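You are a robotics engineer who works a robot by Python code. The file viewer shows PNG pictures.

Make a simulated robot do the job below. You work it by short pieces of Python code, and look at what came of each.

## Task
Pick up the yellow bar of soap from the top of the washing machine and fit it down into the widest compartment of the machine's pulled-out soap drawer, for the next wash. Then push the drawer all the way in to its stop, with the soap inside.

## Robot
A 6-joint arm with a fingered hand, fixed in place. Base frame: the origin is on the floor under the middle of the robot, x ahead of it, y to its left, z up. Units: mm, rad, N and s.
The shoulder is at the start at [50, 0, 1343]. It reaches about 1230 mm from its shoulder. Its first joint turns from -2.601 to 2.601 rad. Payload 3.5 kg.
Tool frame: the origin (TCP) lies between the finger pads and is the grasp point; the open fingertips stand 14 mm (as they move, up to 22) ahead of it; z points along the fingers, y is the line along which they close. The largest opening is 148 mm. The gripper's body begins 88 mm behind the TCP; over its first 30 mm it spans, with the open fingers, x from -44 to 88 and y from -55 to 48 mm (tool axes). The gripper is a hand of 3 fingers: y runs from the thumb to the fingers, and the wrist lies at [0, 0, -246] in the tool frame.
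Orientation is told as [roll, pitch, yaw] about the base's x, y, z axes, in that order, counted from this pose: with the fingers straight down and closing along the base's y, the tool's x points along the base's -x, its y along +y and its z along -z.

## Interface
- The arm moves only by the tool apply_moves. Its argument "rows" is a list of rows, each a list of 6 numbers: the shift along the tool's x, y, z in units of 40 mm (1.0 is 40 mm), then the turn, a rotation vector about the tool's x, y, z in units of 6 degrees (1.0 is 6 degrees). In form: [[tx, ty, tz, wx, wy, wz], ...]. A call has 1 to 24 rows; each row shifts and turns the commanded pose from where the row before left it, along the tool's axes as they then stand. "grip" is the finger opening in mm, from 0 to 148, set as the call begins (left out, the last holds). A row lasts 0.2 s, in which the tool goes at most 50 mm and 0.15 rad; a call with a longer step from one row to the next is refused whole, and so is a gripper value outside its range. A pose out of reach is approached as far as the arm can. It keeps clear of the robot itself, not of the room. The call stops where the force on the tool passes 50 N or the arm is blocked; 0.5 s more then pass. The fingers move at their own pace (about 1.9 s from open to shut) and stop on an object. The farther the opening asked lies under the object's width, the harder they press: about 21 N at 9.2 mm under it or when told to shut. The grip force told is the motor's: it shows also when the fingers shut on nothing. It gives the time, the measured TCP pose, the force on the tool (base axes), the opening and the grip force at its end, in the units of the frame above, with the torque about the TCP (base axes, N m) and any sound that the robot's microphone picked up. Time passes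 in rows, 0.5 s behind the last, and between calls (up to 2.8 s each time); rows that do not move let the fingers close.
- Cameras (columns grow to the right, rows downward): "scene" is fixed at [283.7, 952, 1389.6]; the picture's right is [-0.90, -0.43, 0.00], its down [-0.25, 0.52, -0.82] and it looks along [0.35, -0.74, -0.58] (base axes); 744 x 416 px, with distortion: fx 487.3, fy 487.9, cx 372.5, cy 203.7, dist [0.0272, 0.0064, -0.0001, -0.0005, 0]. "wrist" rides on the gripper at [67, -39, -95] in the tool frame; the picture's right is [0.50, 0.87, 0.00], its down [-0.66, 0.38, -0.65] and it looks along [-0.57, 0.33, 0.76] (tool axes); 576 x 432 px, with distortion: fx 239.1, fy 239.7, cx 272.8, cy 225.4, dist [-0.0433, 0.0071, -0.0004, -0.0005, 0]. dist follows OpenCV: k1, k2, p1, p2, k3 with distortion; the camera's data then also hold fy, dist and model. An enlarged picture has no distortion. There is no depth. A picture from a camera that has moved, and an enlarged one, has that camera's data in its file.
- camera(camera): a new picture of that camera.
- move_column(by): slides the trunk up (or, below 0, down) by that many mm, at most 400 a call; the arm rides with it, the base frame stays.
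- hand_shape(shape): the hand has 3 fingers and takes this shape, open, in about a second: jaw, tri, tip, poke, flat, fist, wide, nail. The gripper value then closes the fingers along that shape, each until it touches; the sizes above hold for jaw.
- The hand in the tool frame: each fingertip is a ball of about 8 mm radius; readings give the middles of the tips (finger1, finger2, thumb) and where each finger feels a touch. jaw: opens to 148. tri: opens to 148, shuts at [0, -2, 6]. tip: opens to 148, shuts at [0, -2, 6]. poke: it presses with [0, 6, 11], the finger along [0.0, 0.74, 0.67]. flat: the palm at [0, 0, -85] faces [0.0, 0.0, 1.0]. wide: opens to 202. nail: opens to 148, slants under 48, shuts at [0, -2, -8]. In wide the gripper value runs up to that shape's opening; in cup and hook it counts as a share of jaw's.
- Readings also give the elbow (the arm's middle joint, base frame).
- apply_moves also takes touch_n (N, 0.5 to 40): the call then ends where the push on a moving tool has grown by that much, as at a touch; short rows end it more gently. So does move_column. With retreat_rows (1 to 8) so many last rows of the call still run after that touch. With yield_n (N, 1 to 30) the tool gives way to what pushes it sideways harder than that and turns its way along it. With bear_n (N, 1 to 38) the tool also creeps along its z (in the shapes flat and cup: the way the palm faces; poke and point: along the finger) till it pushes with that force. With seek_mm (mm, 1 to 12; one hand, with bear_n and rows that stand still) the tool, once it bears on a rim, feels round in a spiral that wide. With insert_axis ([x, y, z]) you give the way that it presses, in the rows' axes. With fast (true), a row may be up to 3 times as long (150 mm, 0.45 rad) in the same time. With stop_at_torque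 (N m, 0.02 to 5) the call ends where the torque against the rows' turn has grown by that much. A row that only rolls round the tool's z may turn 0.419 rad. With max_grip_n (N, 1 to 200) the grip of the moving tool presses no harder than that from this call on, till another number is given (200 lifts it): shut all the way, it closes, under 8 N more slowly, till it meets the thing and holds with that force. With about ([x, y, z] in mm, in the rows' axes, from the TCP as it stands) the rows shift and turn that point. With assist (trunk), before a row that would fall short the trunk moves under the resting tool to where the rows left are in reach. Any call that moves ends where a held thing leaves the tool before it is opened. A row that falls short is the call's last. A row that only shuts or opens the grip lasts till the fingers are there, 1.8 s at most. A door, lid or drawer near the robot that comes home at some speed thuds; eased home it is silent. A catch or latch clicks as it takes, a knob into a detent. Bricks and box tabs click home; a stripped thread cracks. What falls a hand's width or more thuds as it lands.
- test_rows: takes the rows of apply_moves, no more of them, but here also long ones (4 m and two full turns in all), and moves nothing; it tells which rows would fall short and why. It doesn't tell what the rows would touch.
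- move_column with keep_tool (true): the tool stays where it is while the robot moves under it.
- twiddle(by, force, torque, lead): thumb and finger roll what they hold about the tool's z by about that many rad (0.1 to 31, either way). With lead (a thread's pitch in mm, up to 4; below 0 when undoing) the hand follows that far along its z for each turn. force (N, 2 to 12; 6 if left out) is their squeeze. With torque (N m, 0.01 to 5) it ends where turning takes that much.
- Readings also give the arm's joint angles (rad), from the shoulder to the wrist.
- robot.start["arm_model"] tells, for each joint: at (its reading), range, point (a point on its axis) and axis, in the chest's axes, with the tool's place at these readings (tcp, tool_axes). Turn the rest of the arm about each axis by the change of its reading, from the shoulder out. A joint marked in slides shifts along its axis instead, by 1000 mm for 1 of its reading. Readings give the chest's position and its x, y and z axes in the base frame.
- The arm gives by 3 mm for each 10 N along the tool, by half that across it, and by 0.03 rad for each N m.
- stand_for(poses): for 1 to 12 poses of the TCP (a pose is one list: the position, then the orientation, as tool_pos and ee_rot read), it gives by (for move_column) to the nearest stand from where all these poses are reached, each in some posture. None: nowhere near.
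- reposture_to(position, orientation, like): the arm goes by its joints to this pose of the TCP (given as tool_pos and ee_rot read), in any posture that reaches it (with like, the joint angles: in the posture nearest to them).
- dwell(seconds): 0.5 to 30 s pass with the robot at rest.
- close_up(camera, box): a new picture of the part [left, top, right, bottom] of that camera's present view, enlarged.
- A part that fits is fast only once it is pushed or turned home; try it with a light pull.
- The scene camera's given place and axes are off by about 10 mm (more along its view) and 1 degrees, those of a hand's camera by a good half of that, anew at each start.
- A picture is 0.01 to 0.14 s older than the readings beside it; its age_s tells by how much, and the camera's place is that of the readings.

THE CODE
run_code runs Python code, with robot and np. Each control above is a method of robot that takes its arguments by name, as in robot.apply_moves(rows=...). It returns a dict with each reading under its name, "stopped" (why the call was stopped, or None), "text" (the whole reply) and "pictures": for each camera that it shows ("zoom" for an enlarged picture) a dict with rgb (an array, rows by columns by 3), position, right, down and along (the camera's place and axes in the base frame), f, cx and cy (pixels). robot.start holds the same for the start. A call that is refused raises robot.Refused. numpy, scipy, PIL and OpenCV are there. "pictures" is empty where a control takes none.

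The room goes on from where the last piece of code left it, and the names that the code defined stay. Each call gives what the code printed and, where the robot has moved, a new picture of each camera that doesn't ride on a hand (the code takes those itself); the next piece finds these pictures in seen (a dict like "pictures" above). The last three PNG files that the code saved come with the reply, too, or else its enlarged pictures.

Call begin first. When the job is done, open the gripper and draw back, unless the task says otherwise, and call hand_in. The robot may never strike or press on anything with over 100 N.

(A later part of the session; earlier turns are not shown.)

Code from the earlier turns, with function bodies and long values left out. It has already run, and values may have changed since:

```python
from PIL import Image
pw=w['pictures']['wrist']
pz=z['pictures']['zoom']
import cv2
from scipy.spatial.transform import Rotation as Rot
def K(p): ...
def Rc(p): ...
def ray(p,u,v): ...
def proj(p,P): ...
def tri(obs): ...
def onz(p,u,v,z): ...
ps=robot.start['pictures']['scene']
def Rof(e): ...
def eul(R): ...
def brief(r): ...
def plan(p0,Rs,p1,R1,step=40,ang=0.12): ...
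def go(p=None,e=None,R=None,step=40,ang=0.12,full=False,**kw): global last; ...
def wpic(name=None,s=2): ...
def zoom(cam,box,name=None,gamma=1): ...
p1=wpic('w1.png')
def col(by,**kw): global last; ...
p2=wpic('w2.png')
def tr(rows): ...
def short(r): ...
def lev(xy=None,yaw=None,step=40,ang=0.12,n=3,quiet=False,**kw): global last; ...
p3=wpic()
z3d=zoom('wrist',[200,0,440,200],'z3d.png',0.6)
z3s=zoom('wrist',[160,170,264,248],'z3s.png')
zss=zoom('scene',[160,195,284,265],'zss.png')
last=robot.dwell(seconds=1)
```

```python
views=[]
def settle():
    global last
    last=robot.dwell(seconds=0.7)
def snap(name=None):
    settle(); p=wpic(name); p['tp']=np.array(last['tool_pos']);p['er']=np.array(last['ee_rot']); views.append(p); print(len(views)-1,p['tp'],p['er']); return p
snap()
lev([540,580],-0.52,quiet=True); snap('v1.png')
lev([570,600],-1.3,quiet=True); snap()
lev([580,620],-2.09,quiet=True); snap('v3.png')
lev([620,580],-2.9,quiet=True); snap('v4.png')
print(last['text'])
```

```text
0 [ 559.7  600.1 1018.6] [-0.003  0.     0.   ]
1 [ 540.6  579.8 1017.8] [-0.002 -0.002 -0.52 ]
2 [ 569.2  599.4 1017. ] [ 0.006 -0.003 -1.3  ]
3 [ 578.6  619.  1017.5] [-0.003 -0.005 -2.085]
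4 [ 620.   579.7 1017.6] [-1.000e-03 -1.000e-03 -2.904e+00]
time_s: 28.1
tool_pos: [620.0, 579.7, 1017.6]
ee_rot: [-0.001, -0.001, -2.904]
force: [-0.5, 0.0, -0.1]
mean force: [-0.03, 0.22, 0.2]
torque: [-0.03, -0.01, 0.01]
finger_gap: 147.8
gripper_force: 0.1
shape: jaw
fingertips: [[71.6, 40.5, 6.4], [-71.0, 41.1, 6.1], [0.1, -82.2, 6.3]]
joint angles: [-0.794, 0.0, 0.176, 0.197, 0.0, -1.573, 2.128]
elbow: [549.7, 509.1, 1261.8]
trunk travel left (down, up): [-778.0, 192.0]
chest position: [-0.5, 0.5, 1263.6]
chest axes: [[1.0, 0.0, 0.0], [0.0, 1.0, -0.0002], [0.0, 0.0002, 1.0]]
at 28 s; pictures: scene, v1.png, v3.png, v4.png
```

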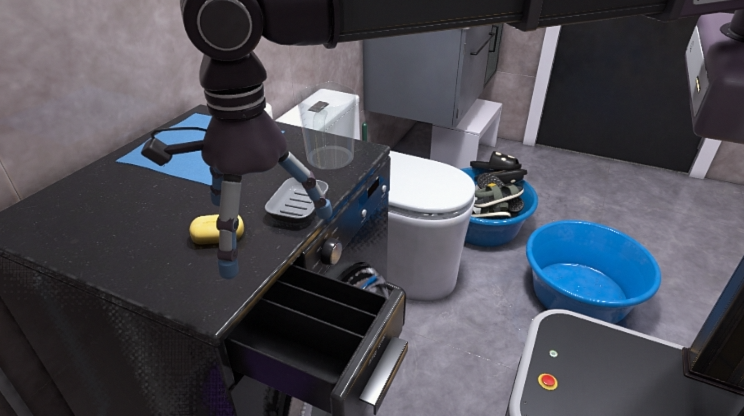

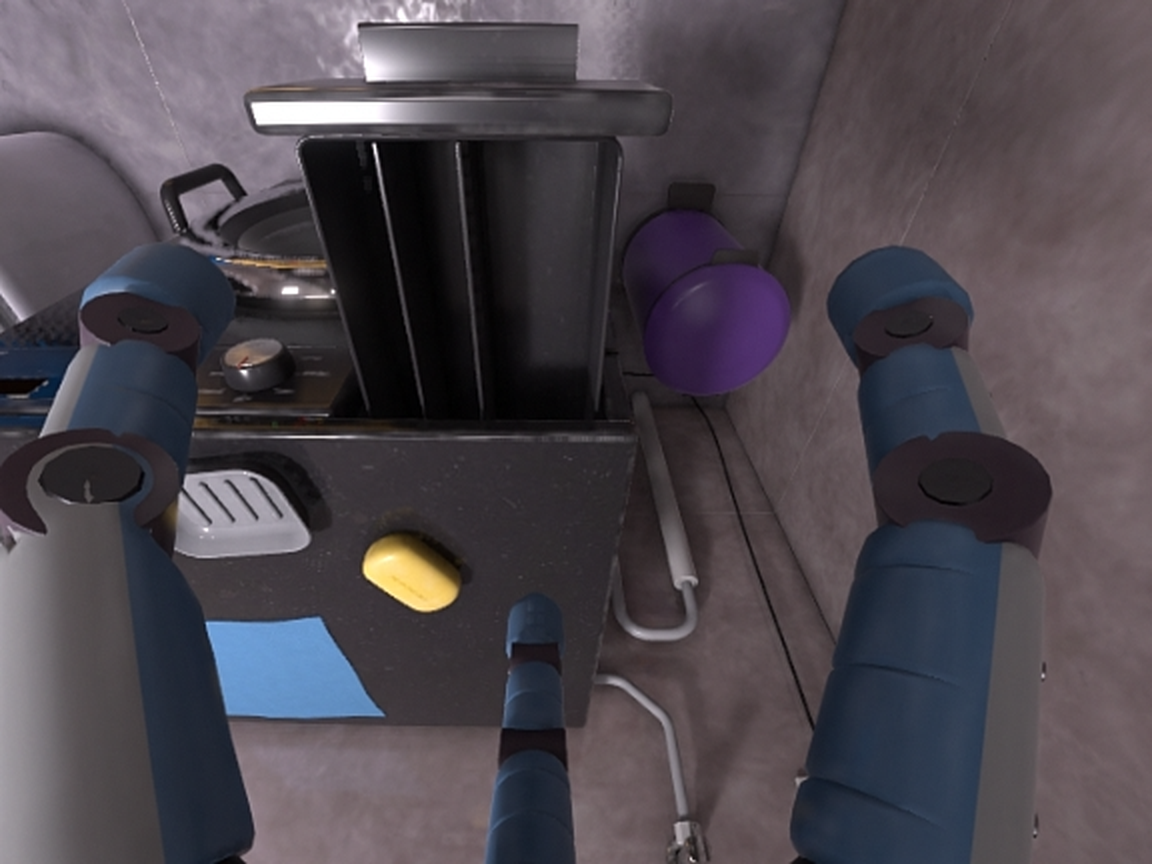

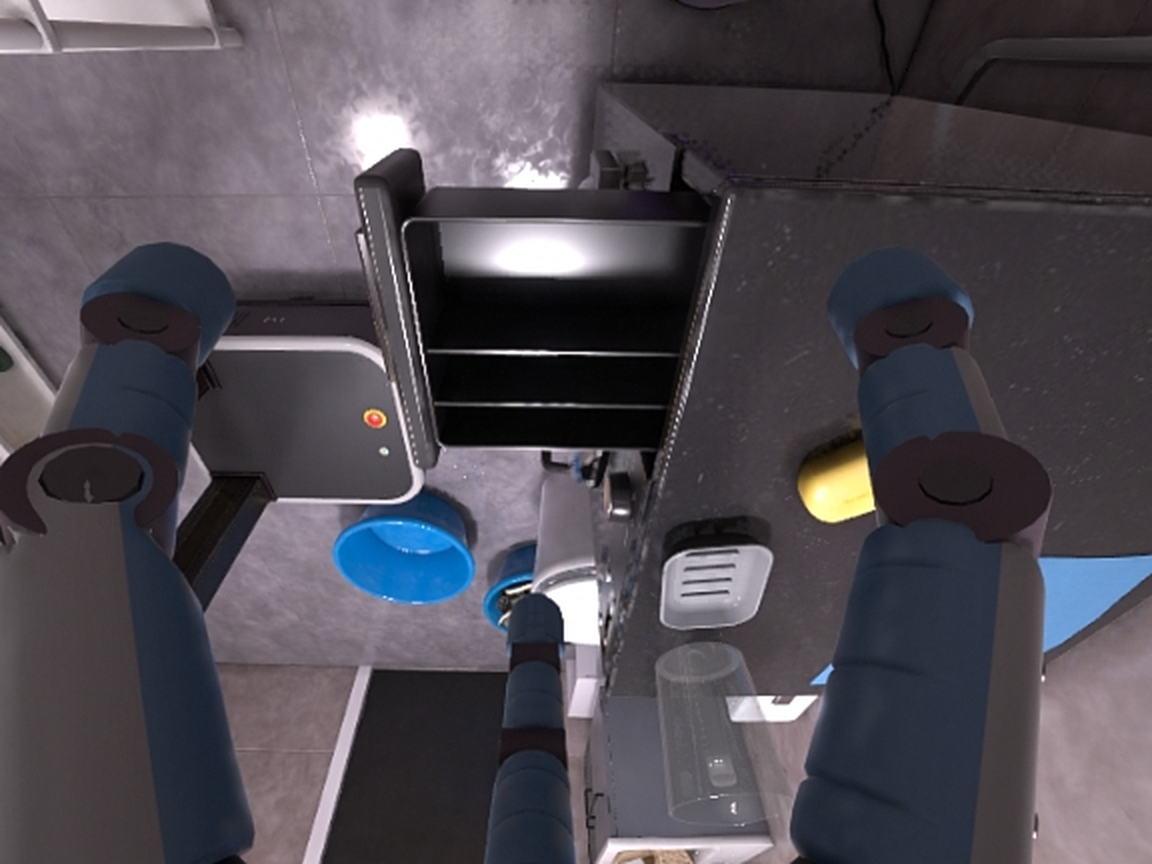

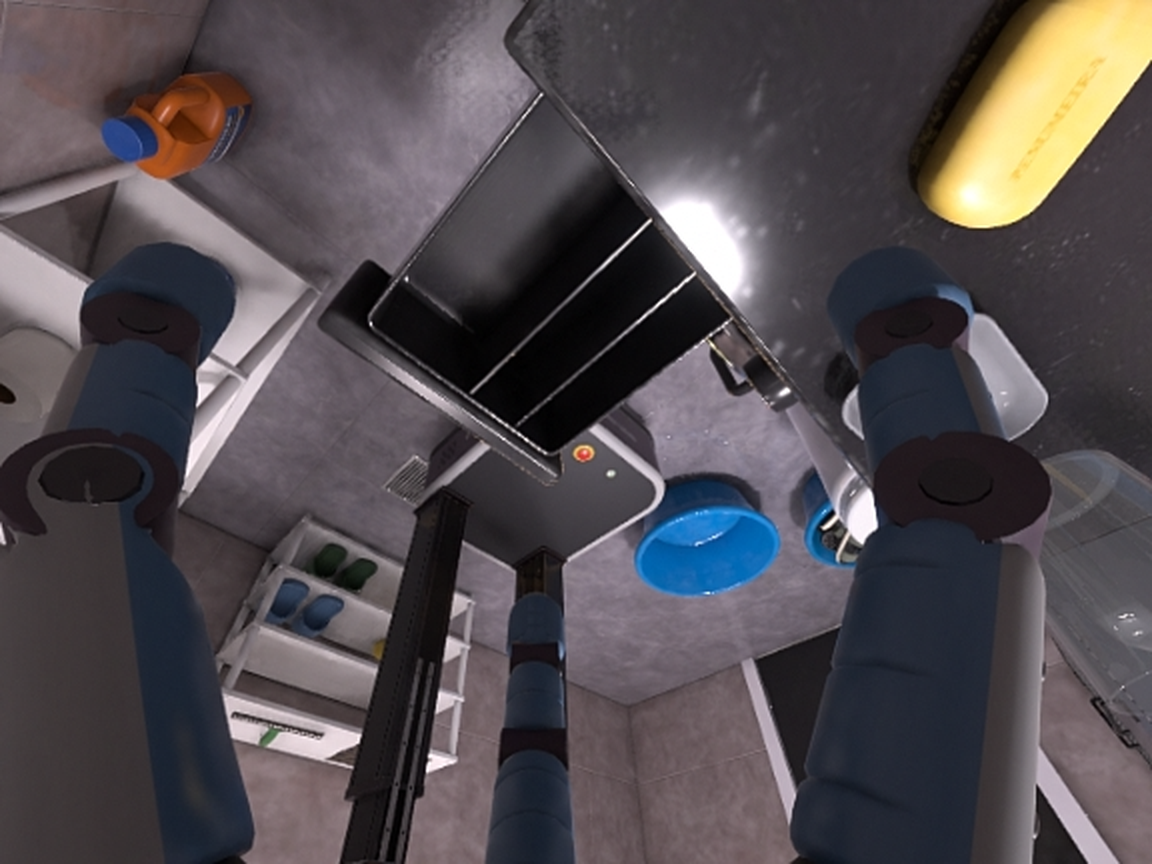

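```python
lev([720,520],-2.09,quiet=True); snap('v5.png')
lev([730,480],-1.2,quiet=True); snap()
lev([740,470],-0.3,quiet=True); snap('v7.png')
lev([760,460],0.55,quiet=True); snap('v8.png')
def grip(g,n=1,**kw):
    global last
    last=robot.apply_moves(rows=[[0]*6]*n,grip=float(g),**kw); print(g,last['finger_gap'],last['gripper_force'],last['fingertips'],short(last)); return last
for sh in ('jaw','tri','tip','nail'):
    last=robot.hand_shape(shape=sh); print(sh,last['fingertips'])
    for g in (100,60,30):
        grip(g)
last=robot.hand_shape(shape='jaw')
```

```text
5 [ 720.4  519.7 1017.5] [-1.000e-03  0.000e+00 -2.097e+00]
6 [ 728.6  480.5 1016. ] [ 1.000e-03  0.000e+00 -1.196e+00]
7 [ 740.6  469.2 1017.4] [ 0.001  0.002 -0.295]
8 [ 758.6  460.8 1016.4] [0.    0.001 0.547]
jaw [[71.6, 40.5, 6.4], [-71.0, 41.1, 6.1], [0.1, -82.2, 6.3]]
100 102.4 0.0 [[49.4, 28.1, 6.2], [-49.2, 27.8, 6.4], [0.3, -60.7, 5.2]] []
60 59.6 0.0 [[32.7, 18.0, 5.9], [-32.0, 17.3, 6.9], [-0.4, -37.2, 6.5]] []
30 28.2 0.0 [[17.4, 9.5, 4.9], [-17.0, 9.8, 4.5], [-0.5, -21.5, 4.6]] []
tri [[69.6, 39.3, 7.0], [-70.2, 40.4, 7.3], [0.0, -80.7, 7.5]]
100 94.8 0.2 [[45.2, 26.0, 6.5], [-44.6, 25.7, 5.9], [-0.7, -54.7, 6.3]] []
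60 59.8 0.1 [[31.3, 18.4, 5.8], [-33.3, 18.4, 6.1], [0.7, -37.9, 5.6]] []
30 30.3 0.1 [[18.3, 11.1, 4.9], [-18.3, 10.9, 5.3], [-0.1, -23.5, 6.1]] []
tip [[69.8, 40.3, 6.2], [-69.8, 40.1, 6.1], [0.2, -81.4, 7.3]]
100 99.0 0.1 [[49.1, 28.0, 6.0], [-49.6, 27.7, 6.2], [-0.8, -57.9, 6.6]] []
60 59.6 0.1 [[32.1, 18.1, 6.4], [-32.0, 19.1, 6.3], [-0.2, -38.2, 6.0]] []
30 28.9 0.0 [[17.5, 9.5, 5.6], [-17.4, 9.9, 4.7], [-0.4, -20.3, 4.7]] []
nail [[69.2, 39.6, 7.9], [-69.4, 40.1, 6.5], [0.7, -81.1, 6.8]]
100 100.3 0.0 [[49.8, 29.5, 6.5], [-50.1, 28.8, 6.1], [0.0, -58.6, 6.0]] []
60 59.9 0.1 [[32.0, 19.0, -1.1], [-33.0, 18.8, -0.3], [-0.1, -38.2, -0.8]] []
30 30.2 0.1 [[19.8, 10.8, -7.0], [-20.5, 11.4, -8.9], [-0.3, -24.1, -8.1]] []
at 68 s; pictures: scene, v5.png, v7.png, v8.png
```

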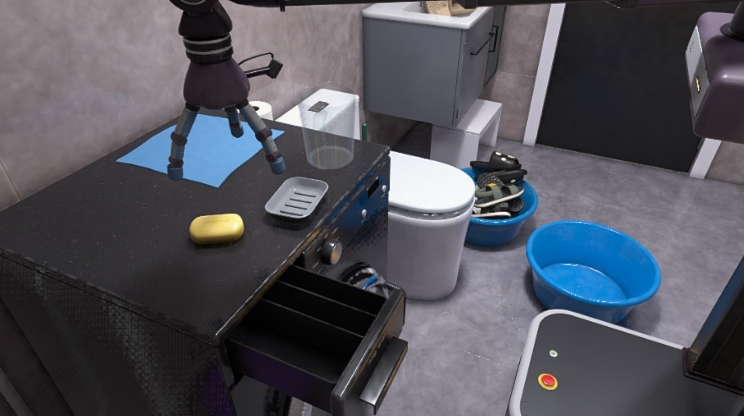

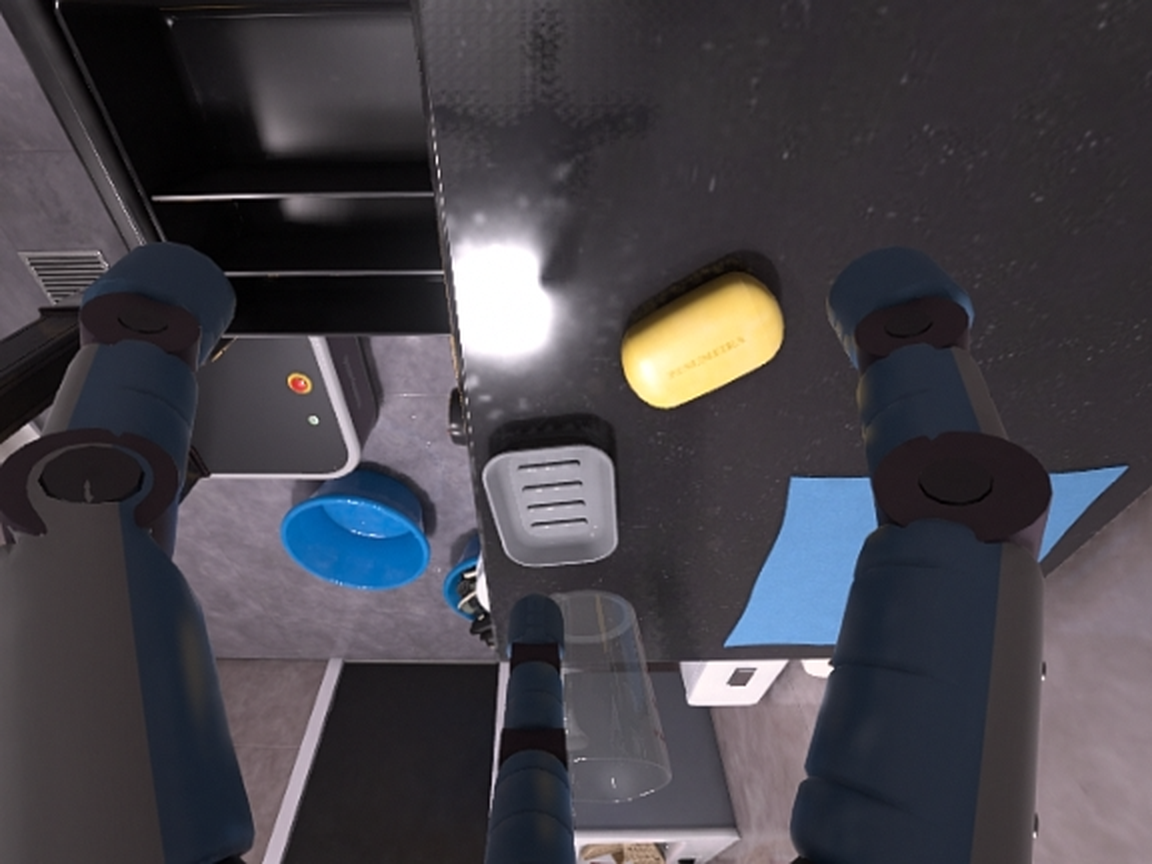

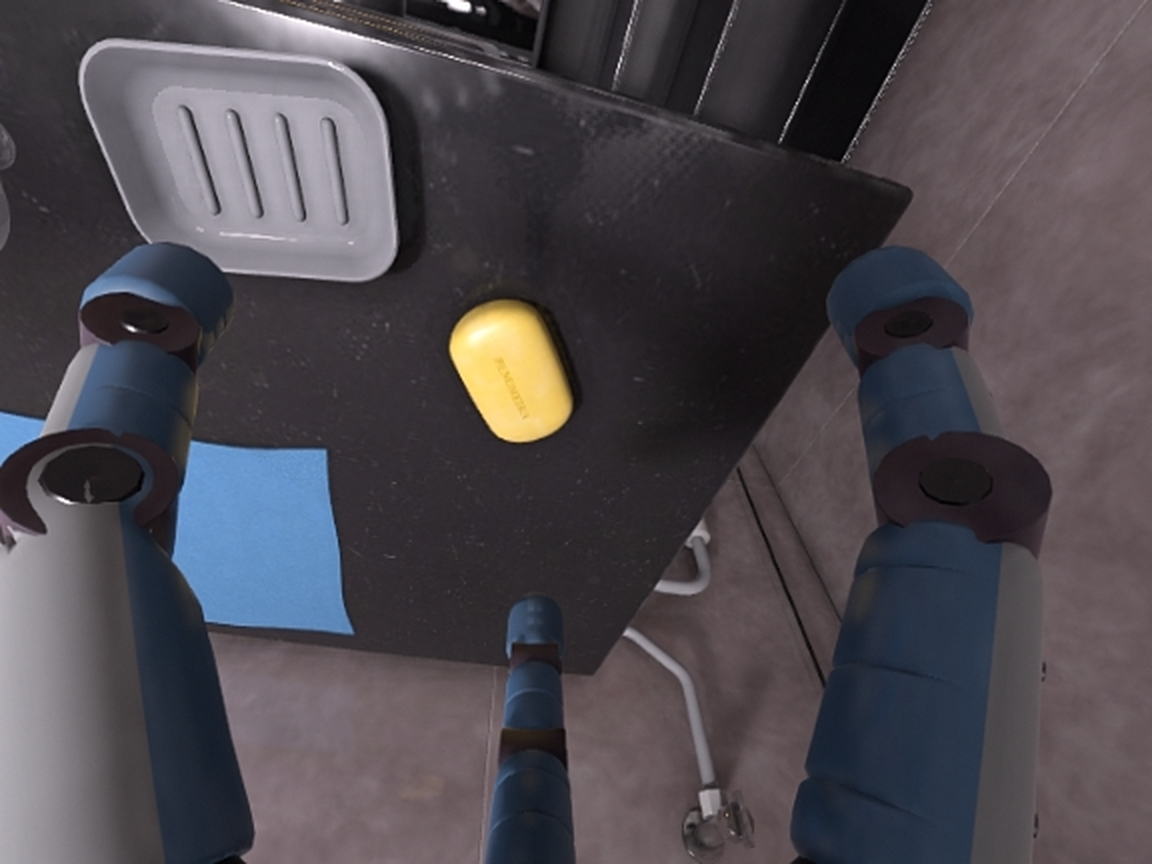

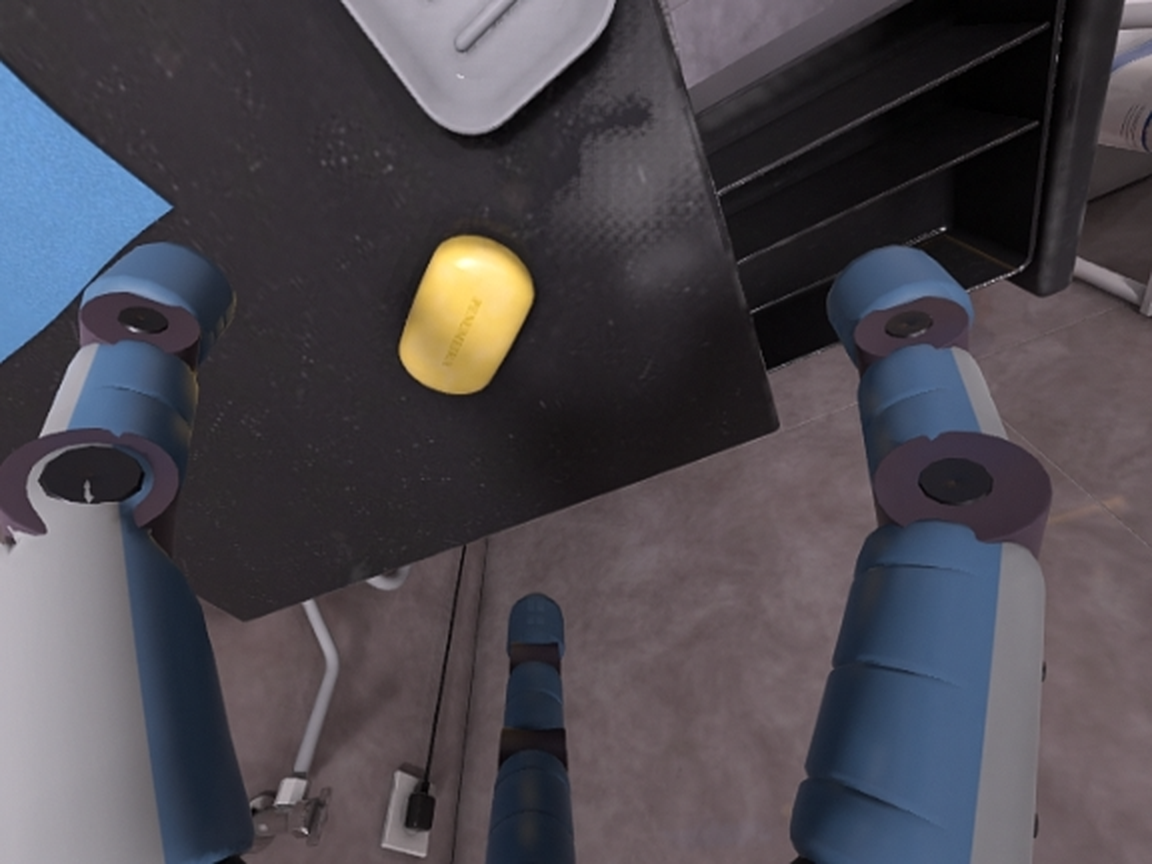

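```python
from scipy.optimize import least_squares
V={'pw':pw,'p1':p1,'p2':p2,'p3':p3,'z3d':z3d,'z3s':z3s}
for i,v in enumerate(views):V['v%d'%i]=v
def h(U,W): return ((U+0.5)/2-0.5,(W+0.5)/2-0.5)
obs={
'div1f':[('v0',*h(486,42)),('v1',*h(458,143)),('v3',*h(428,351)),('v4',*h(471,394)),('z3d',336,124),('v5',*h(152,198)),('v8',*h(1039,123))],
'div2f':[('v1',*h(375,143)),('v3',*h(435,404)),('v4',*h(517,426)),('z3d',283,81),('v8',*h(1049,24))],
'red':[('v3',*h(374,418)),('v4',*h(584,453)),('v5',*h(299,383))],
'green':[('v3',*h(384,451)),('v4',*h(611,474)),('v5',*h(313,420))],
'cloth1':[('pw',*h(652,521)),('p1',*h(609,512)),('p2',*h(487,467)),('p3',*h(280,433)),('v1',*h(320,617)),('v5',*h(791,477)),('v7',*h(326,450)),('v8',*h(174,207))],
'cloth2':[('p2',*h(411,593)),('p3',*h(253,573)),('v1',*h(385,716)),('v5',*h(1129,466)),('v7',*h(354,634))],
'cloth3':[('pw',*h(414,436)),('p1',*h(357,422)),('p2',*h(216,371)),('v3',*h(811,685)),('v5',*h(724,645))],
'bl':[('pw',*h(673,684)),('p1',*h(645,680)),('p3',*h(440,638)),('v0',*h(327,701)),('v1',*h(583,727)),('v7',*h(596,674)),('v8',*h(245,621))],
'P':[('z3s',267,204),('v4',*h(1018,175)),('v5',*h(671,375)),('v7',*h(499,361)),('v8',*h(476,301))],
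'A':[('z3s',294,303),('v4',*h(1099,60)),('v5',*h(744,339)),('v7',*h(525,417)),('v8',*h(448,365))],
'speck':[('v4',*h(757,101)),('v7',*h(523,151)),('v8',*h(643,177))],
'basin':[],
}
obs={k:v for k,v in obs.items() if v}
def corr(p,x):
    q=dict(p);R=Rc(p);q['position']=np.array(p['position'])+R@x[:3];R2=R@Rot.from_rotvec(x[3:6]).as_matrix()
    q['right'],q['down'],q['along']=R2.T;return q
names=list(obs)
X0=np.array([tri([(V[a],u,v) for a,u,v in obs[n]])[0] for n in names])
def res(x):
    r=[]
    for i,n in enumerate(names):
        for a,u,v in obs[n]:
            q=corr(V[a],x);r+=list((proj(q,x[6+3*i:9+3*i])[0]-[u,v])*239/q['f'])
    return np.r_[r,x[:3]/6,x[3:6]/0.01]
x0=np.r_[np.zeros(6),X0.ravel()]
print('before',np.sqrt(np.mean(res(x0)[:-6]**2)))
s=least_squares(res,x0,loss='soft_l1',x_scale='jac');xc=s.x[:6]
print('after',np.sqrt(np.mean(res(s.x)[:-6]**2)),xc.round(4))
for i,n in enumerate(names):print(n,X0[i],s.x[6+3*i:9+3*i].round(1),tri([(corr(V[a],xc),u,v) for a,u,v in obs[n]])[1])
C={k:corr(v,xc) for k,v in V.items()}
```

```text
before 5.100808481363206
after 6.496944366409552 [ 2.3736e+00 -2.1462e+00 -2.0673e+00 -1.9000e-03  3.1000e-03 -1.8000e-03]
div1f [502.9 537.1 822.7] [501.2 537.4 819.3] [0.8, 0.3, 0.4, 0.4, 0.9, 0.7, 0.6]
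div2f [502.2 493.5 821. ] [501.  493.3 818.9] [0.1, 1.5, 1.3, 1.4, 0.7]
red [194.4  49.2 250.5] [199.1  47.4 250.5] [0.4, 1.6, 1.2]
green [200.7 -39.8 262.3] [205.9 -41.5 262.8] [1.1, 1.0, 1.4]
cloth1 [910.5 351.5 856.3] [908.4 354.8 856.4] [1.2, 1.4, 1.2, 1.2, 0.2, 1.0, 0.7, 1.3]
cloth2 [1168.9  361.3  858.1] [1170.9  365.   857.3] [0.4, 0.1, 1.2, 0.5, 0.4]
cloth3 [921.9  92.6 858.6] [924.1  94.6 857.1] [1.5, 1.1, 0.5, 0.8, 1.9]
bl [1220.1  641.   851.3] [1215.3  644.5  852.7] [1.4, 2.2, 1.0, 0.8, 2.0, 4.0, 0.9]
P [792.8 459.5 888. ] [793.9 460.9 885.7] [0.1, 0.7, 0.9, 0.1, 0.2]
A [826.2 481.  888.1] [827.1 483.  885.9] [0.7, 0.6, 0.1, 0.9, 0.6]
speck [723.9 484.5 728.6] [709.3 466.8 778.7] [47.2, 32.2, 32.2]
at 68 s; pictures: none, as the robot has not moved
```

```python
obs.pop('speck');names=list(obs)
X0=np.array([tri([(V[a],u,v) for a,u,v in obs[n]])[0] for n in names])
s=least_squares(res,np.r_[np.zeros(6),X0.ravel()],loss='soft_l1',x_scale='jac');xc=s.x[:6]
print('after',np.sqrt(np.mean(res(s.x)[:-6]**2)),xc.round(4))
for i,n in enumerate(names):print(n,s.x[6+3*i:9+3*i].round(1))
C={k:corr(v,xc) for k,v in V.items()}
def ortho(p,z,xr,yr,sc=3,gamma=0.6,grid=20):
    # picture: up = +x, left = +y
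    xs=np.arange(xr[1],xr[0],-1/sc);ys=np.arange(yr[1],yr[0],-1/sc)
    X,Y=np.meshgrid(xs,ys,indexing='ij')
    uv=proj(p,np.c_[X.ravel(),Y.ravel(),np.full(X.size,z)]).astype(np.float32).reshape(*X.shape,2)
    im=cv2.remap(p['rgb'],uv[...,0],uv[...,1],cv2.INTER_CUBIC)
    im=np.ascontiguousarray((255*(im/255.)**gamma).astype(np.uint8))
    for x in range(int(np.ceil(xr[0]/grid)*grid),int(xr[1]),grid):
        r=int((xr[1]-x)*sc);cv2.line(im,(0,r),(12,r),(255,0,0),1);cv2.putText(im,str(x),(14,r+4),0,0.4,(255,255,0),1)
    for y in range(int(np.ceil(yr[0]/grid)*grid),int(yr[1]),grid):
        c=int((yr[1]-y)*sc);cv2.line(im,(c,0),(c,12),(255,0,0),1);cv2.putText(im,str(y),(c-12,24),0,0.4,(255,255,0),1)
    return im
Image.fromarray(np.hstack([ortho(C[k],819,(440,700),(430,670),2.5) for k in ('v1','v3')])).save('o1.png')
Image.fromarray(np.hstack([ortho(C[k],819,(440,700),(430,670),2.5) for k in ('v0','z3d')])).save('o2.png')
print('floor corner',tri([(C['z3d'],386,185),(C['v8'],*h(946,229)),(C['v4'],*h(407,279))]))
def soapmask(p):
    hsv=cv2.cvtColor(p['rgb'],cv2.COLOR_RGB2HSV);rgb=p['rgb'].astype(int)
    m=((rgb[...,0]>120)&(rgb[...,1]>90)&(rgb[...,0]-rgb[...,2]>35)&(hsv[...,0]>17)&(hsv[...,0]<35)).astype(np.uint8)
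    cs,_=cv2.findContours(m,cv2.RETR_EXTERNAL,cv2.CHAIN_APPROX_NONE)
    return max(cs,key=cv2.contourArea)[:,0].astype(float)
def soappts(x):
    cx,cy,cz,yaw,a,b,c,e1,e2=x
    th,ph=np.meshgrid(np.linspace(0,2*np.pi,72,endpoint=False),np.linspace(-np.pi/2,np.pi/2,25))
    sp=lambda v,e:np.sign(v)*np.abs(v)**e
    P=np.c_[(a*sp(np.cos(ph),e1)*sp(np.cos(th),e2)).ravel(),(b*sp(np.cos(ph),e1)*sp(np.sin(th),e2)).ravel(),(c*sp(np.sin(ph),e1)).ravel()]
    return P@Rot.from_euler('z',yaw).as_matrix().T+[cx,cy,cz]
D=np.array([[np.cos(t),np.sin(t)] for t in np.linspace(0,2*np.pi,24,endpoint=False)])
keys=['z3s','v1','v5','v6','v7','v8','p2','pw']
sup={k:(soapmask(C[k])@D.T).max(0)+0.5 for k in keys}
def sres(x):
    P=soappts(x);return np.concatenate([((proj(C[k],P)@D.T).max(0)-sup[k])*239/C[k]['f'] for k in keys])
sf=least_squares(sres,[810,470,870,0.58,45,28,15,0.6,0.6],loss='soft_l1',x_scale='jac')
print(sf.x.round(2),np.sqrt(np.mean(sres(sf.x)**2)))
Image.fromarray(np.hstack([ortho(C[k],871,(740,880),(400,540),3,1) for k in ('v7','v8','v5')])).save('o3.png')
```

```text
after 0.446437454468341 [ 2.3792e+00 -2.2411e+00 -2.0819e+00 -1.6000e-03  3.2000e-03 -2.1000e-03]
div1f [501.  537.3 819. ]
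div2f [500.9 493.2 818.6]
red [199.1  47.5 250.1]
green [205.9 -41.5 262.3]
cloth1 [908.5 354.7 856.1]
cloth2 [1171.3  365.1  856.9]
cloth3 [924.3  94.5 856.7]
bl [1215.3  644.6  852.5]
P [794.1 460.9 885.3]
A [827.3 483.  885.6]
floor corner (array([508.5, 615.7, 753.7]), [1.7, 1.6, 1.6])
[8.0981e+02 4.6997e+02 8.7354e+02 5.6000e-01 4.3640e+01 2.7820e+01
 1.0740e+01 4.2000e-01 6.6000e-01] 0.817808441246175
at 68 s; pictures: o1.png, o2.png, o3.png
```

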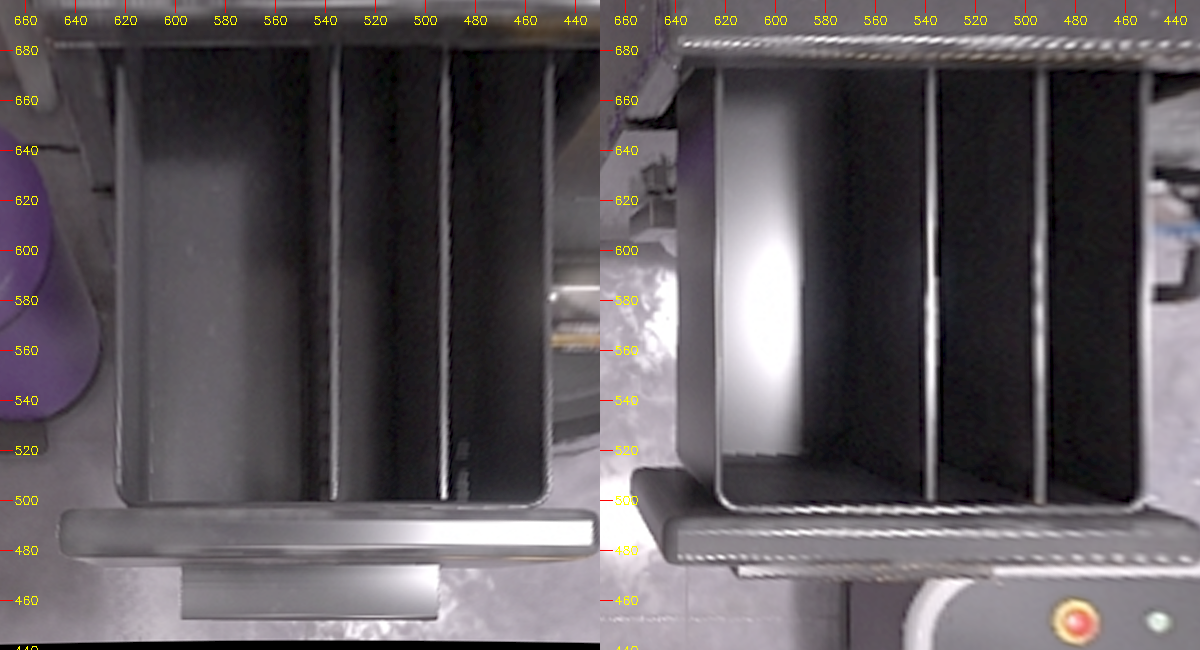

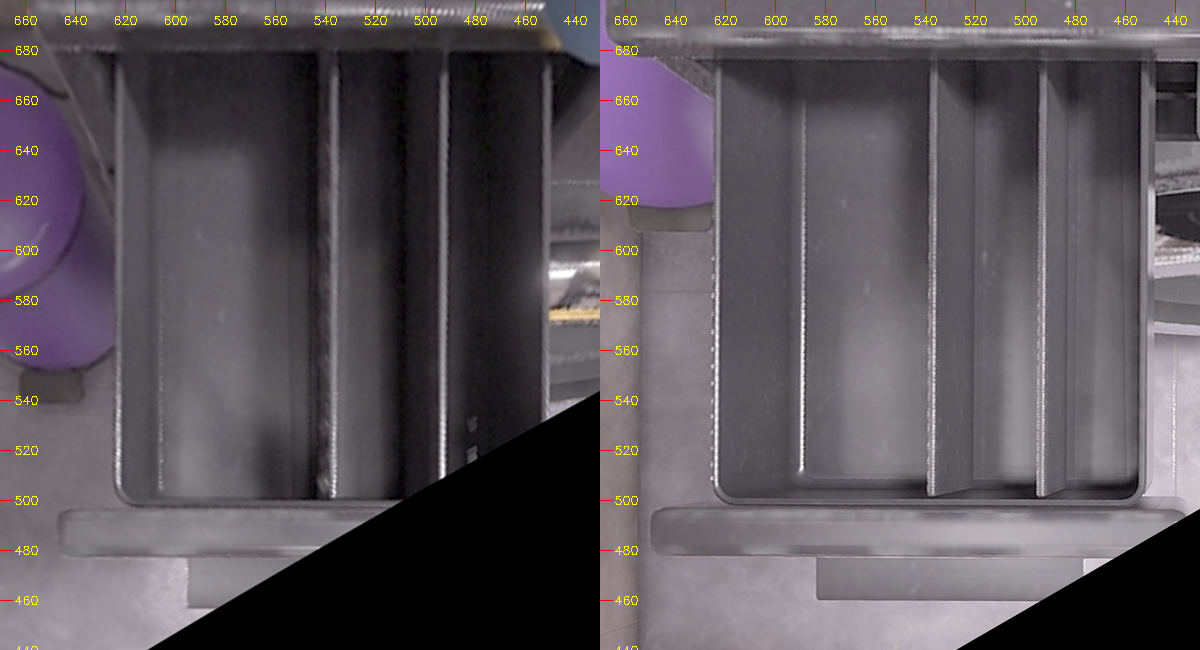

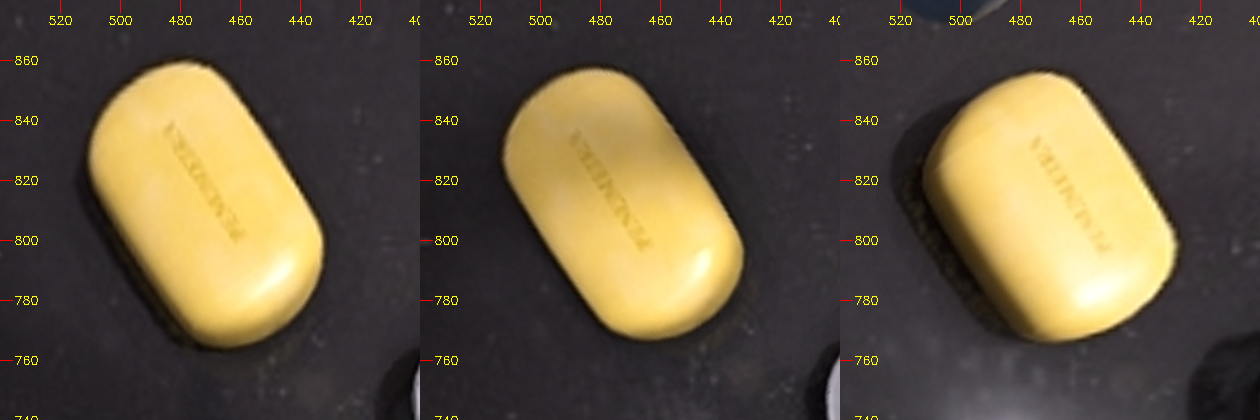

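```python
lev([640,560],-0.45,quiet=True)
ims=[]
for g in (110,70,30):
    grip(g,2)
    c=proj(ps,np.array(last['tool_pos'])+[0,0,45])[0]
    box=[int(c[0]-110),int(c[1]-80),int(c[0]+110),int(c[1]+70)]
    p=zoom('scene',box,'h%d.png'%g,0.7);p['tp']=last['tool_pos'];p['er']=last['ee_rot'];p['ft']=last['fingertips'];ims.append(p)
    print(p['f'],p['cx'],p['cy'],p['tp'],p['er'])
```

```text
110 106.0 0.0 [[54.0, 30.4, 5.7], [-53.7, 31.1, 5.1], [-0.4, -62.6, 6.0]] []
1357.5 727.3 279.6 [643.0, 560.8, 1016.6] [0.002, 0.002, -0.45]
70 69.2 0.1 [[37.2, 21.5, 5.8], [-37.4, 20.9, 4.6], [0.8, -42.0, 5.8]] []
1357.5 727.3 279.6 [643.0, 560.8, 1016.6] [0.002, 0.002, -0.45]
30 29.4 0.1 [[19.0, 9.6, 4.6], [-19.6, 11.3, 4.9], [0.6, -22.1, 5.5]] []
1357.5 727.3 279.6 [643.0, 560.8, 1016.6] [0.002, 0.002, -0.45]
at 76 s; pictures: scene, h110.png, h70.png, h30.png
```

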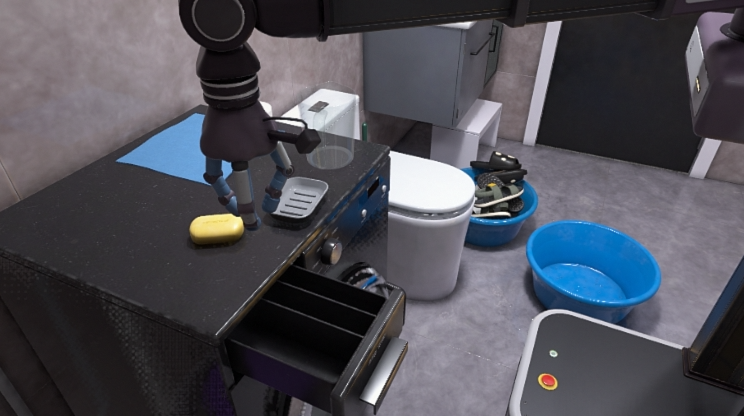

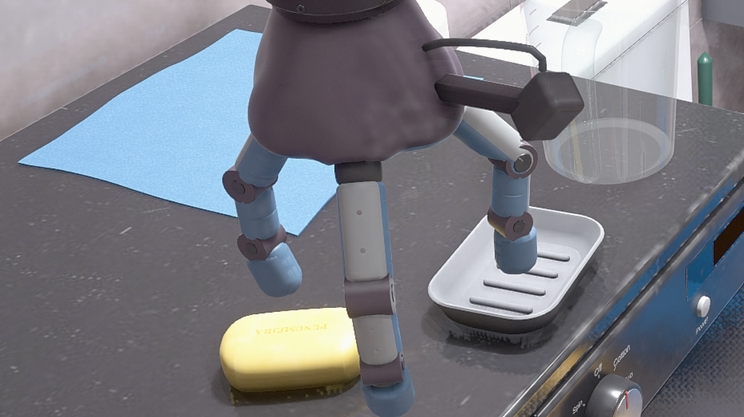

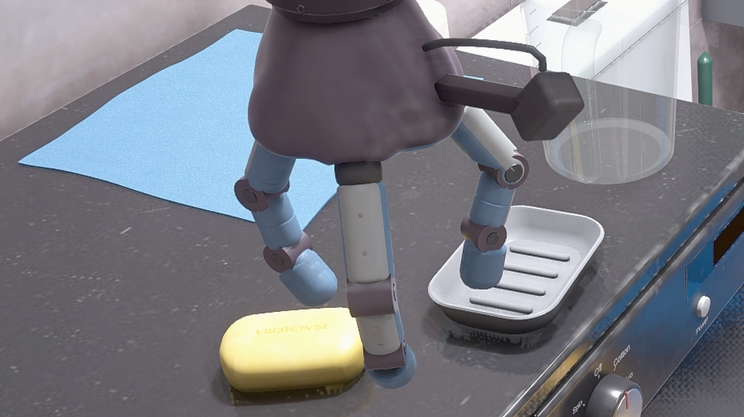

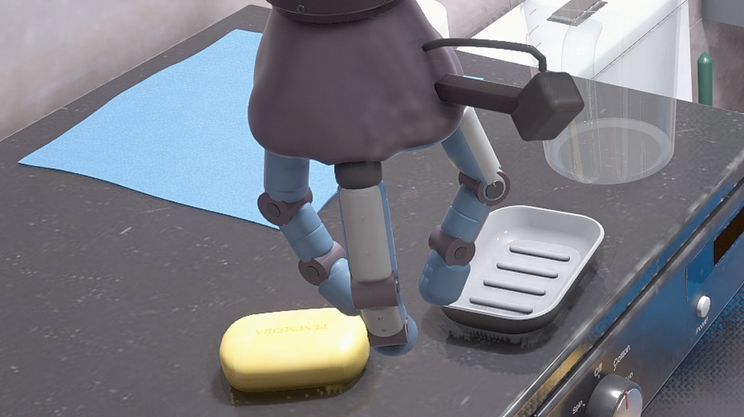

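```python
PT={n:s.x[6+3*i:9+3*i] for i,n in enumerate(names)}
sob=[(pz,484,278,'div1f'),(pz,506,240,'div2f'),(zss,405,152,'P'),(zss,257,164,'A'),(ps,218,187,'cloth1'),(ps,116,161,'cloth2'),(ps,285,131,'cloth3'),(ps,548,381,'red'),(ps,553.5,353.5,'green')]
def r2(x): return np.r_[np.concatenate([(proj(corr(p,x),PT[n])[0]-[u,v])*487/p['f'] for p,u,v,n in sob]),x[:3]/15,x[3:]/0.02]
s2=least_squares(r2,np.zeros(6),loss='soft_l1',x_scale='jac');xs=s2.x;print(xs.round(4),r2(xs).round(1))
def planeview(p,origin,eu,ev,ur,vr,sc=3,gamma=0.7,grid=10):
    us=np.arange(ur[0],ur[1],1/sc);vs=np.arange(vr[0],vr[1],1/sc)
    Vv,U=np.meshgrid(vs,us,indexing='ij')
    P=np.array(origin)+U.reshape(-1,1)*eu+Vv.reshape(-1,1)*ev
    uv=proj(p,P).astype(np.float32).reshape(*U.shape,2)
    im=cv2.remap(p['rgb'],uv[...,0],uv[...,1],cv2.INTER_CUBIC)
    im=np.ascontiguousarray((255*(im/255.)**gamma).astype(np.uint8));ov=im.copy()
    for u in range(int(np.ceil(ur[0]/grid)*grid),int(ur[1]),grid):
        c=int((u-ur[0])*sc);cv2.line(ov,(c,0),(c,im.shape[0]),(255,0,0),1)
    for v in range(int(np.ceil(vr[0]/grid)*grid),int(vr[1]),grid):
        r=int((v-vr[0])*sc);cv2.line(ov,(0,r),(im.shape[1],r),(255,0,0),1)
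    im=cv2.addWeighted(im,0.75,ov,0.25,0)
    for u in range(int(np.ceil(ur[0]/20)*20),int(ur[1]),20): cv2.putText(im,str(u),(int((u-ur[0])*sc)-8,12),0,0.4,(255,255,0),1)
    for v in range(int(np.ceil(vr[0]/20)*20),int(vr[1]),20): cv2.putText(im,str(v),(0,int((v-vr[0])*sc)+4),0,0.4,(255,255,0),1)
    return im
col(70)
# finger1 (tool direction 30 deg) is to lie across the scene camera's view
vd=np.array([560,560])-np.array([283.7,952]);va=np.arctan2(vd[1],vd[0])
yaw=(va-np.pi/2)-np.radians(150)+2*np.pi; yaw=(yaw+np.pi)%(2*np.pi)-np.pi
print(yaw)
lev([560,560],yaw,quiet=True);settle();brief(last)
def profile(fi=0):
    R=Rof(last['ee_rot']);tp=np.array(last['tool_pos']);d=[np.array([.866,.5,0]),np.array([-.866,.5,0]),np.array([0,-1.,0])][fi]
    c=proj(corr(ps,xs),tp+R@(d*50+[0,0,-40]))[0]
    p=corr(zoom('scene',[int(c[0]-90),int(max(0,c[1]-62)),int(c[0]+90),int(c[1]+62)]),xs)
    im=planeview(p,tp,R@d,R[:,2],(0,105),(-110,25))
    t=np.array(last['fingertips'][fi]);cv2.circle(im,(int(t@d*3),int((t[2]+110)*3)),24,(0,255,0),1)
    return im
rowsim=[]
for sh in ('jaw','tip'):
    last=robot.hand_shape(shape=sh);row=[]
    for g in (110,70,40,0):
        grip(g,3);row.append(profile())
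    rowsim.append(np.hstack(row))
Image.fromarray(np.vstack(rowsim)).save('prof.png')
```

```text
[-6.3060e+00 -2.1214e+00 -1.4449e+00 -4.5000e-03  6.0000e-04  3.7000e-03] [-0.3 -0.2  0.   0.4 -0.1 -0.2  0.5 -0.2  0.1  0.5  0.  -0.1 -0.4 -0.2
  1.3  1.  -0.9 -0.8 -0.4 -0.1 -0.1 -0.2  0.   0.2]
{'stopped': None, 'time_s': 77.3, 'tool_pos': [642.5, 561.6, 1087.4], 'ee_rot': [0.002, 0.002, -0.45], 'force': [-0.5, -0.3, -0.4], 'torque': [-0.01, -0.03, 0.0], 'finger_gap': 29.9, 'gripper_force': 0.0}
1.1375703171532656
{'stopped': None, 'time_s': 83.6, 'tool_pos': [560.0, 559.5, 1087.7], 'ee_rot': [-0.002, -0.004, 1.132], 'force': [0.1, 0.5, 1.5], 'torque': [-0.01, 0.03, 0.01], 'finger_gap': 29.9, 'gripper_force': 0.1}
110 108.0 0.1 [[53.8, 32.0, 5.9], [-53.8, 31.3, 6.3], [0.0, -63.1, 5.6]] []
70 68.8 0.0 [[36.5, 21.6, 6.8], [-36.9, 21.0, 6.7], [0.3, -43.3, 6.5]] []
40 39.9 0.0 [[23.9, 14.3, 5.5], [-24.2, 14.0, 5.9], [0.3, -27.2, 6.2]] []
0 0.0 20.7 [[4.6, 2.9, 6.0], [-7.3, 3.0, 5.0], [-0.5, -6.6, 5.1]] []
110 107.9 0.0 [[54.3, 30.9, 6.7], [-55.4, 32.0, 4.8], [0.8, -63.1, 6.4]] []
70 70.4 0.0 [[38.2, 20.9, 6.0], [-37.0, 21.0, 5.3], [0.2, -43.0, 6.1]] []
40 37.5 0.0 [[24.6, 14.6, 6.4], [-24.0, 14.9, 5.6], [0.2, -28.0, 6.8]] []
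0 0.1 20.4 [[5.1, 3.5, 6.0], [-5.8, 3.7, 6.3], [-0.3, -5.5, 5.8]] []
at 100 s; pictures: scene, prof.png
```

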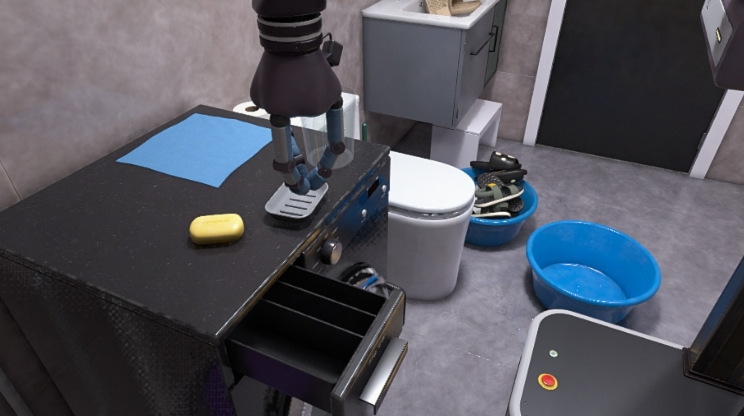

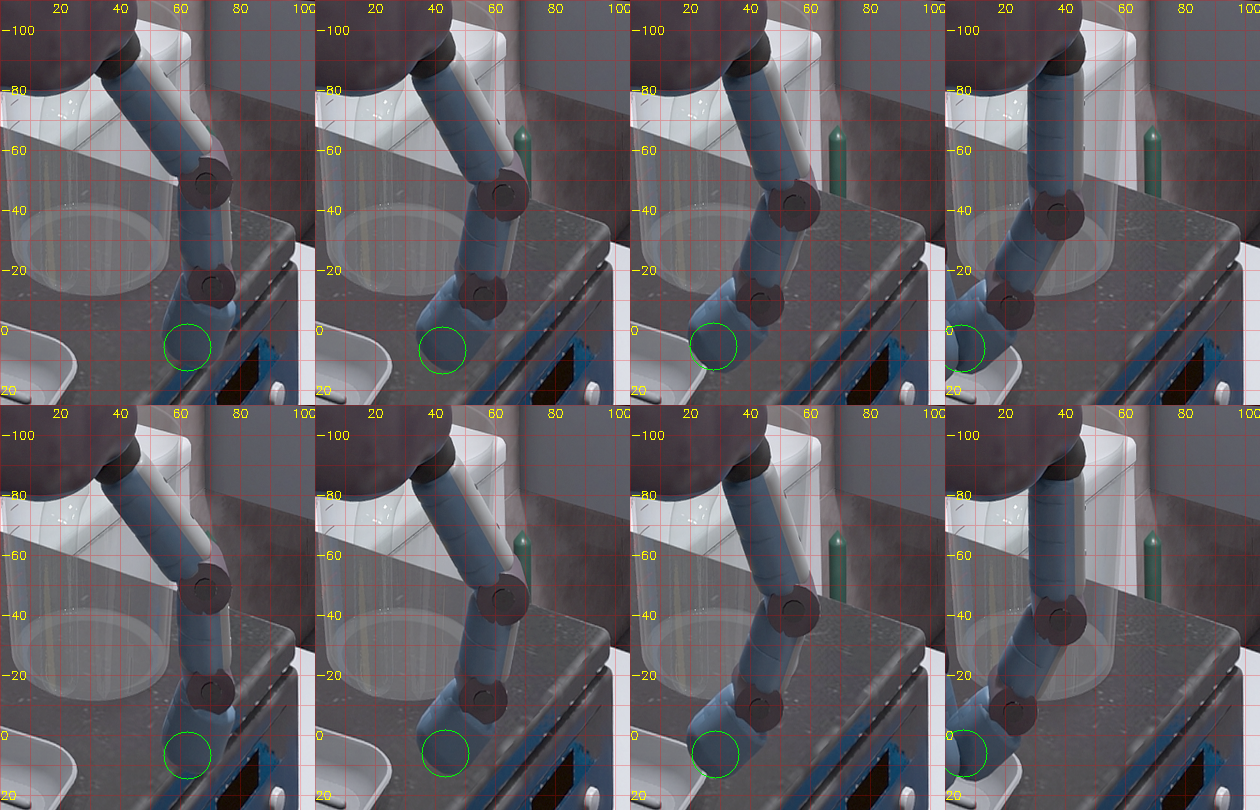

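```python
last=robot.hand_shape(shape='jaw')
grip(130,2)
SA=0.587;YG=np.pi/3+SA
sc_=np.array([810.5,471.5]);d2=np.array([np.cos(YG+np.pi/6),np.sin(YG+np.pi/6)])
tg=sc_+30*d2;print(tg)
lev(tg,YG,quiet=True);col(-130);settle();lev(tg,YG,quiet=True)
v9=snap('v9.png');C['v9']=corr(v9,xc)
c=proj(C['v9'],[*sc_,870])[0];print(c)
z9=corr(zoom('wrist',[int(c[0]-90),int(c[1]-68),int(c[0]+90),int(c[1]+68)],'z9.png'),xc)
for uv in [(385,272),(397,240),(360,280),(390,150)]: print('dish',onz(C['v7'],*h(*uv),877))
Image.fromarray(planeview(z9,[*sc_,870],np.array([np.cos(SA),np.sin(SA),0]),-np.array([-np.sin(SA),np.cos(SA),0]),(-70,70),(-50,50),6,1)).save('s9.png')
```

```text
130 128.3 0.1 [[60.8, 34.5, 5.9], [-61.3, 34.8, 7.6], [-0.2, -72.5, 6.9]] []
[793.88402897 496.47818061]
{'stopped': None, 'time_s': 107.9, 'tool_pos': [794.5, 495.1, 957.4], 'ee_rot': [0.003, -0.003, 1.633], 'force': [0.4, 0.4, -0.5], 'torque': [-0.03, -0.02, 0.0], 'finger_gap': 130.4, 'gripper_force': 0.0}
9 [792.9 497.  957.3] [ 0.003 -0.003  1.633]
[269.22651728 112.65550497]
dish [762.1 398.1 877. ]
dish [745.3 403.3 877. ]
dish [768.9 385.9 877. ]
dish [708.3 398.9 877. ]
at 110 s; pictures: scene, v9.png, z9.png, s9.png
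```

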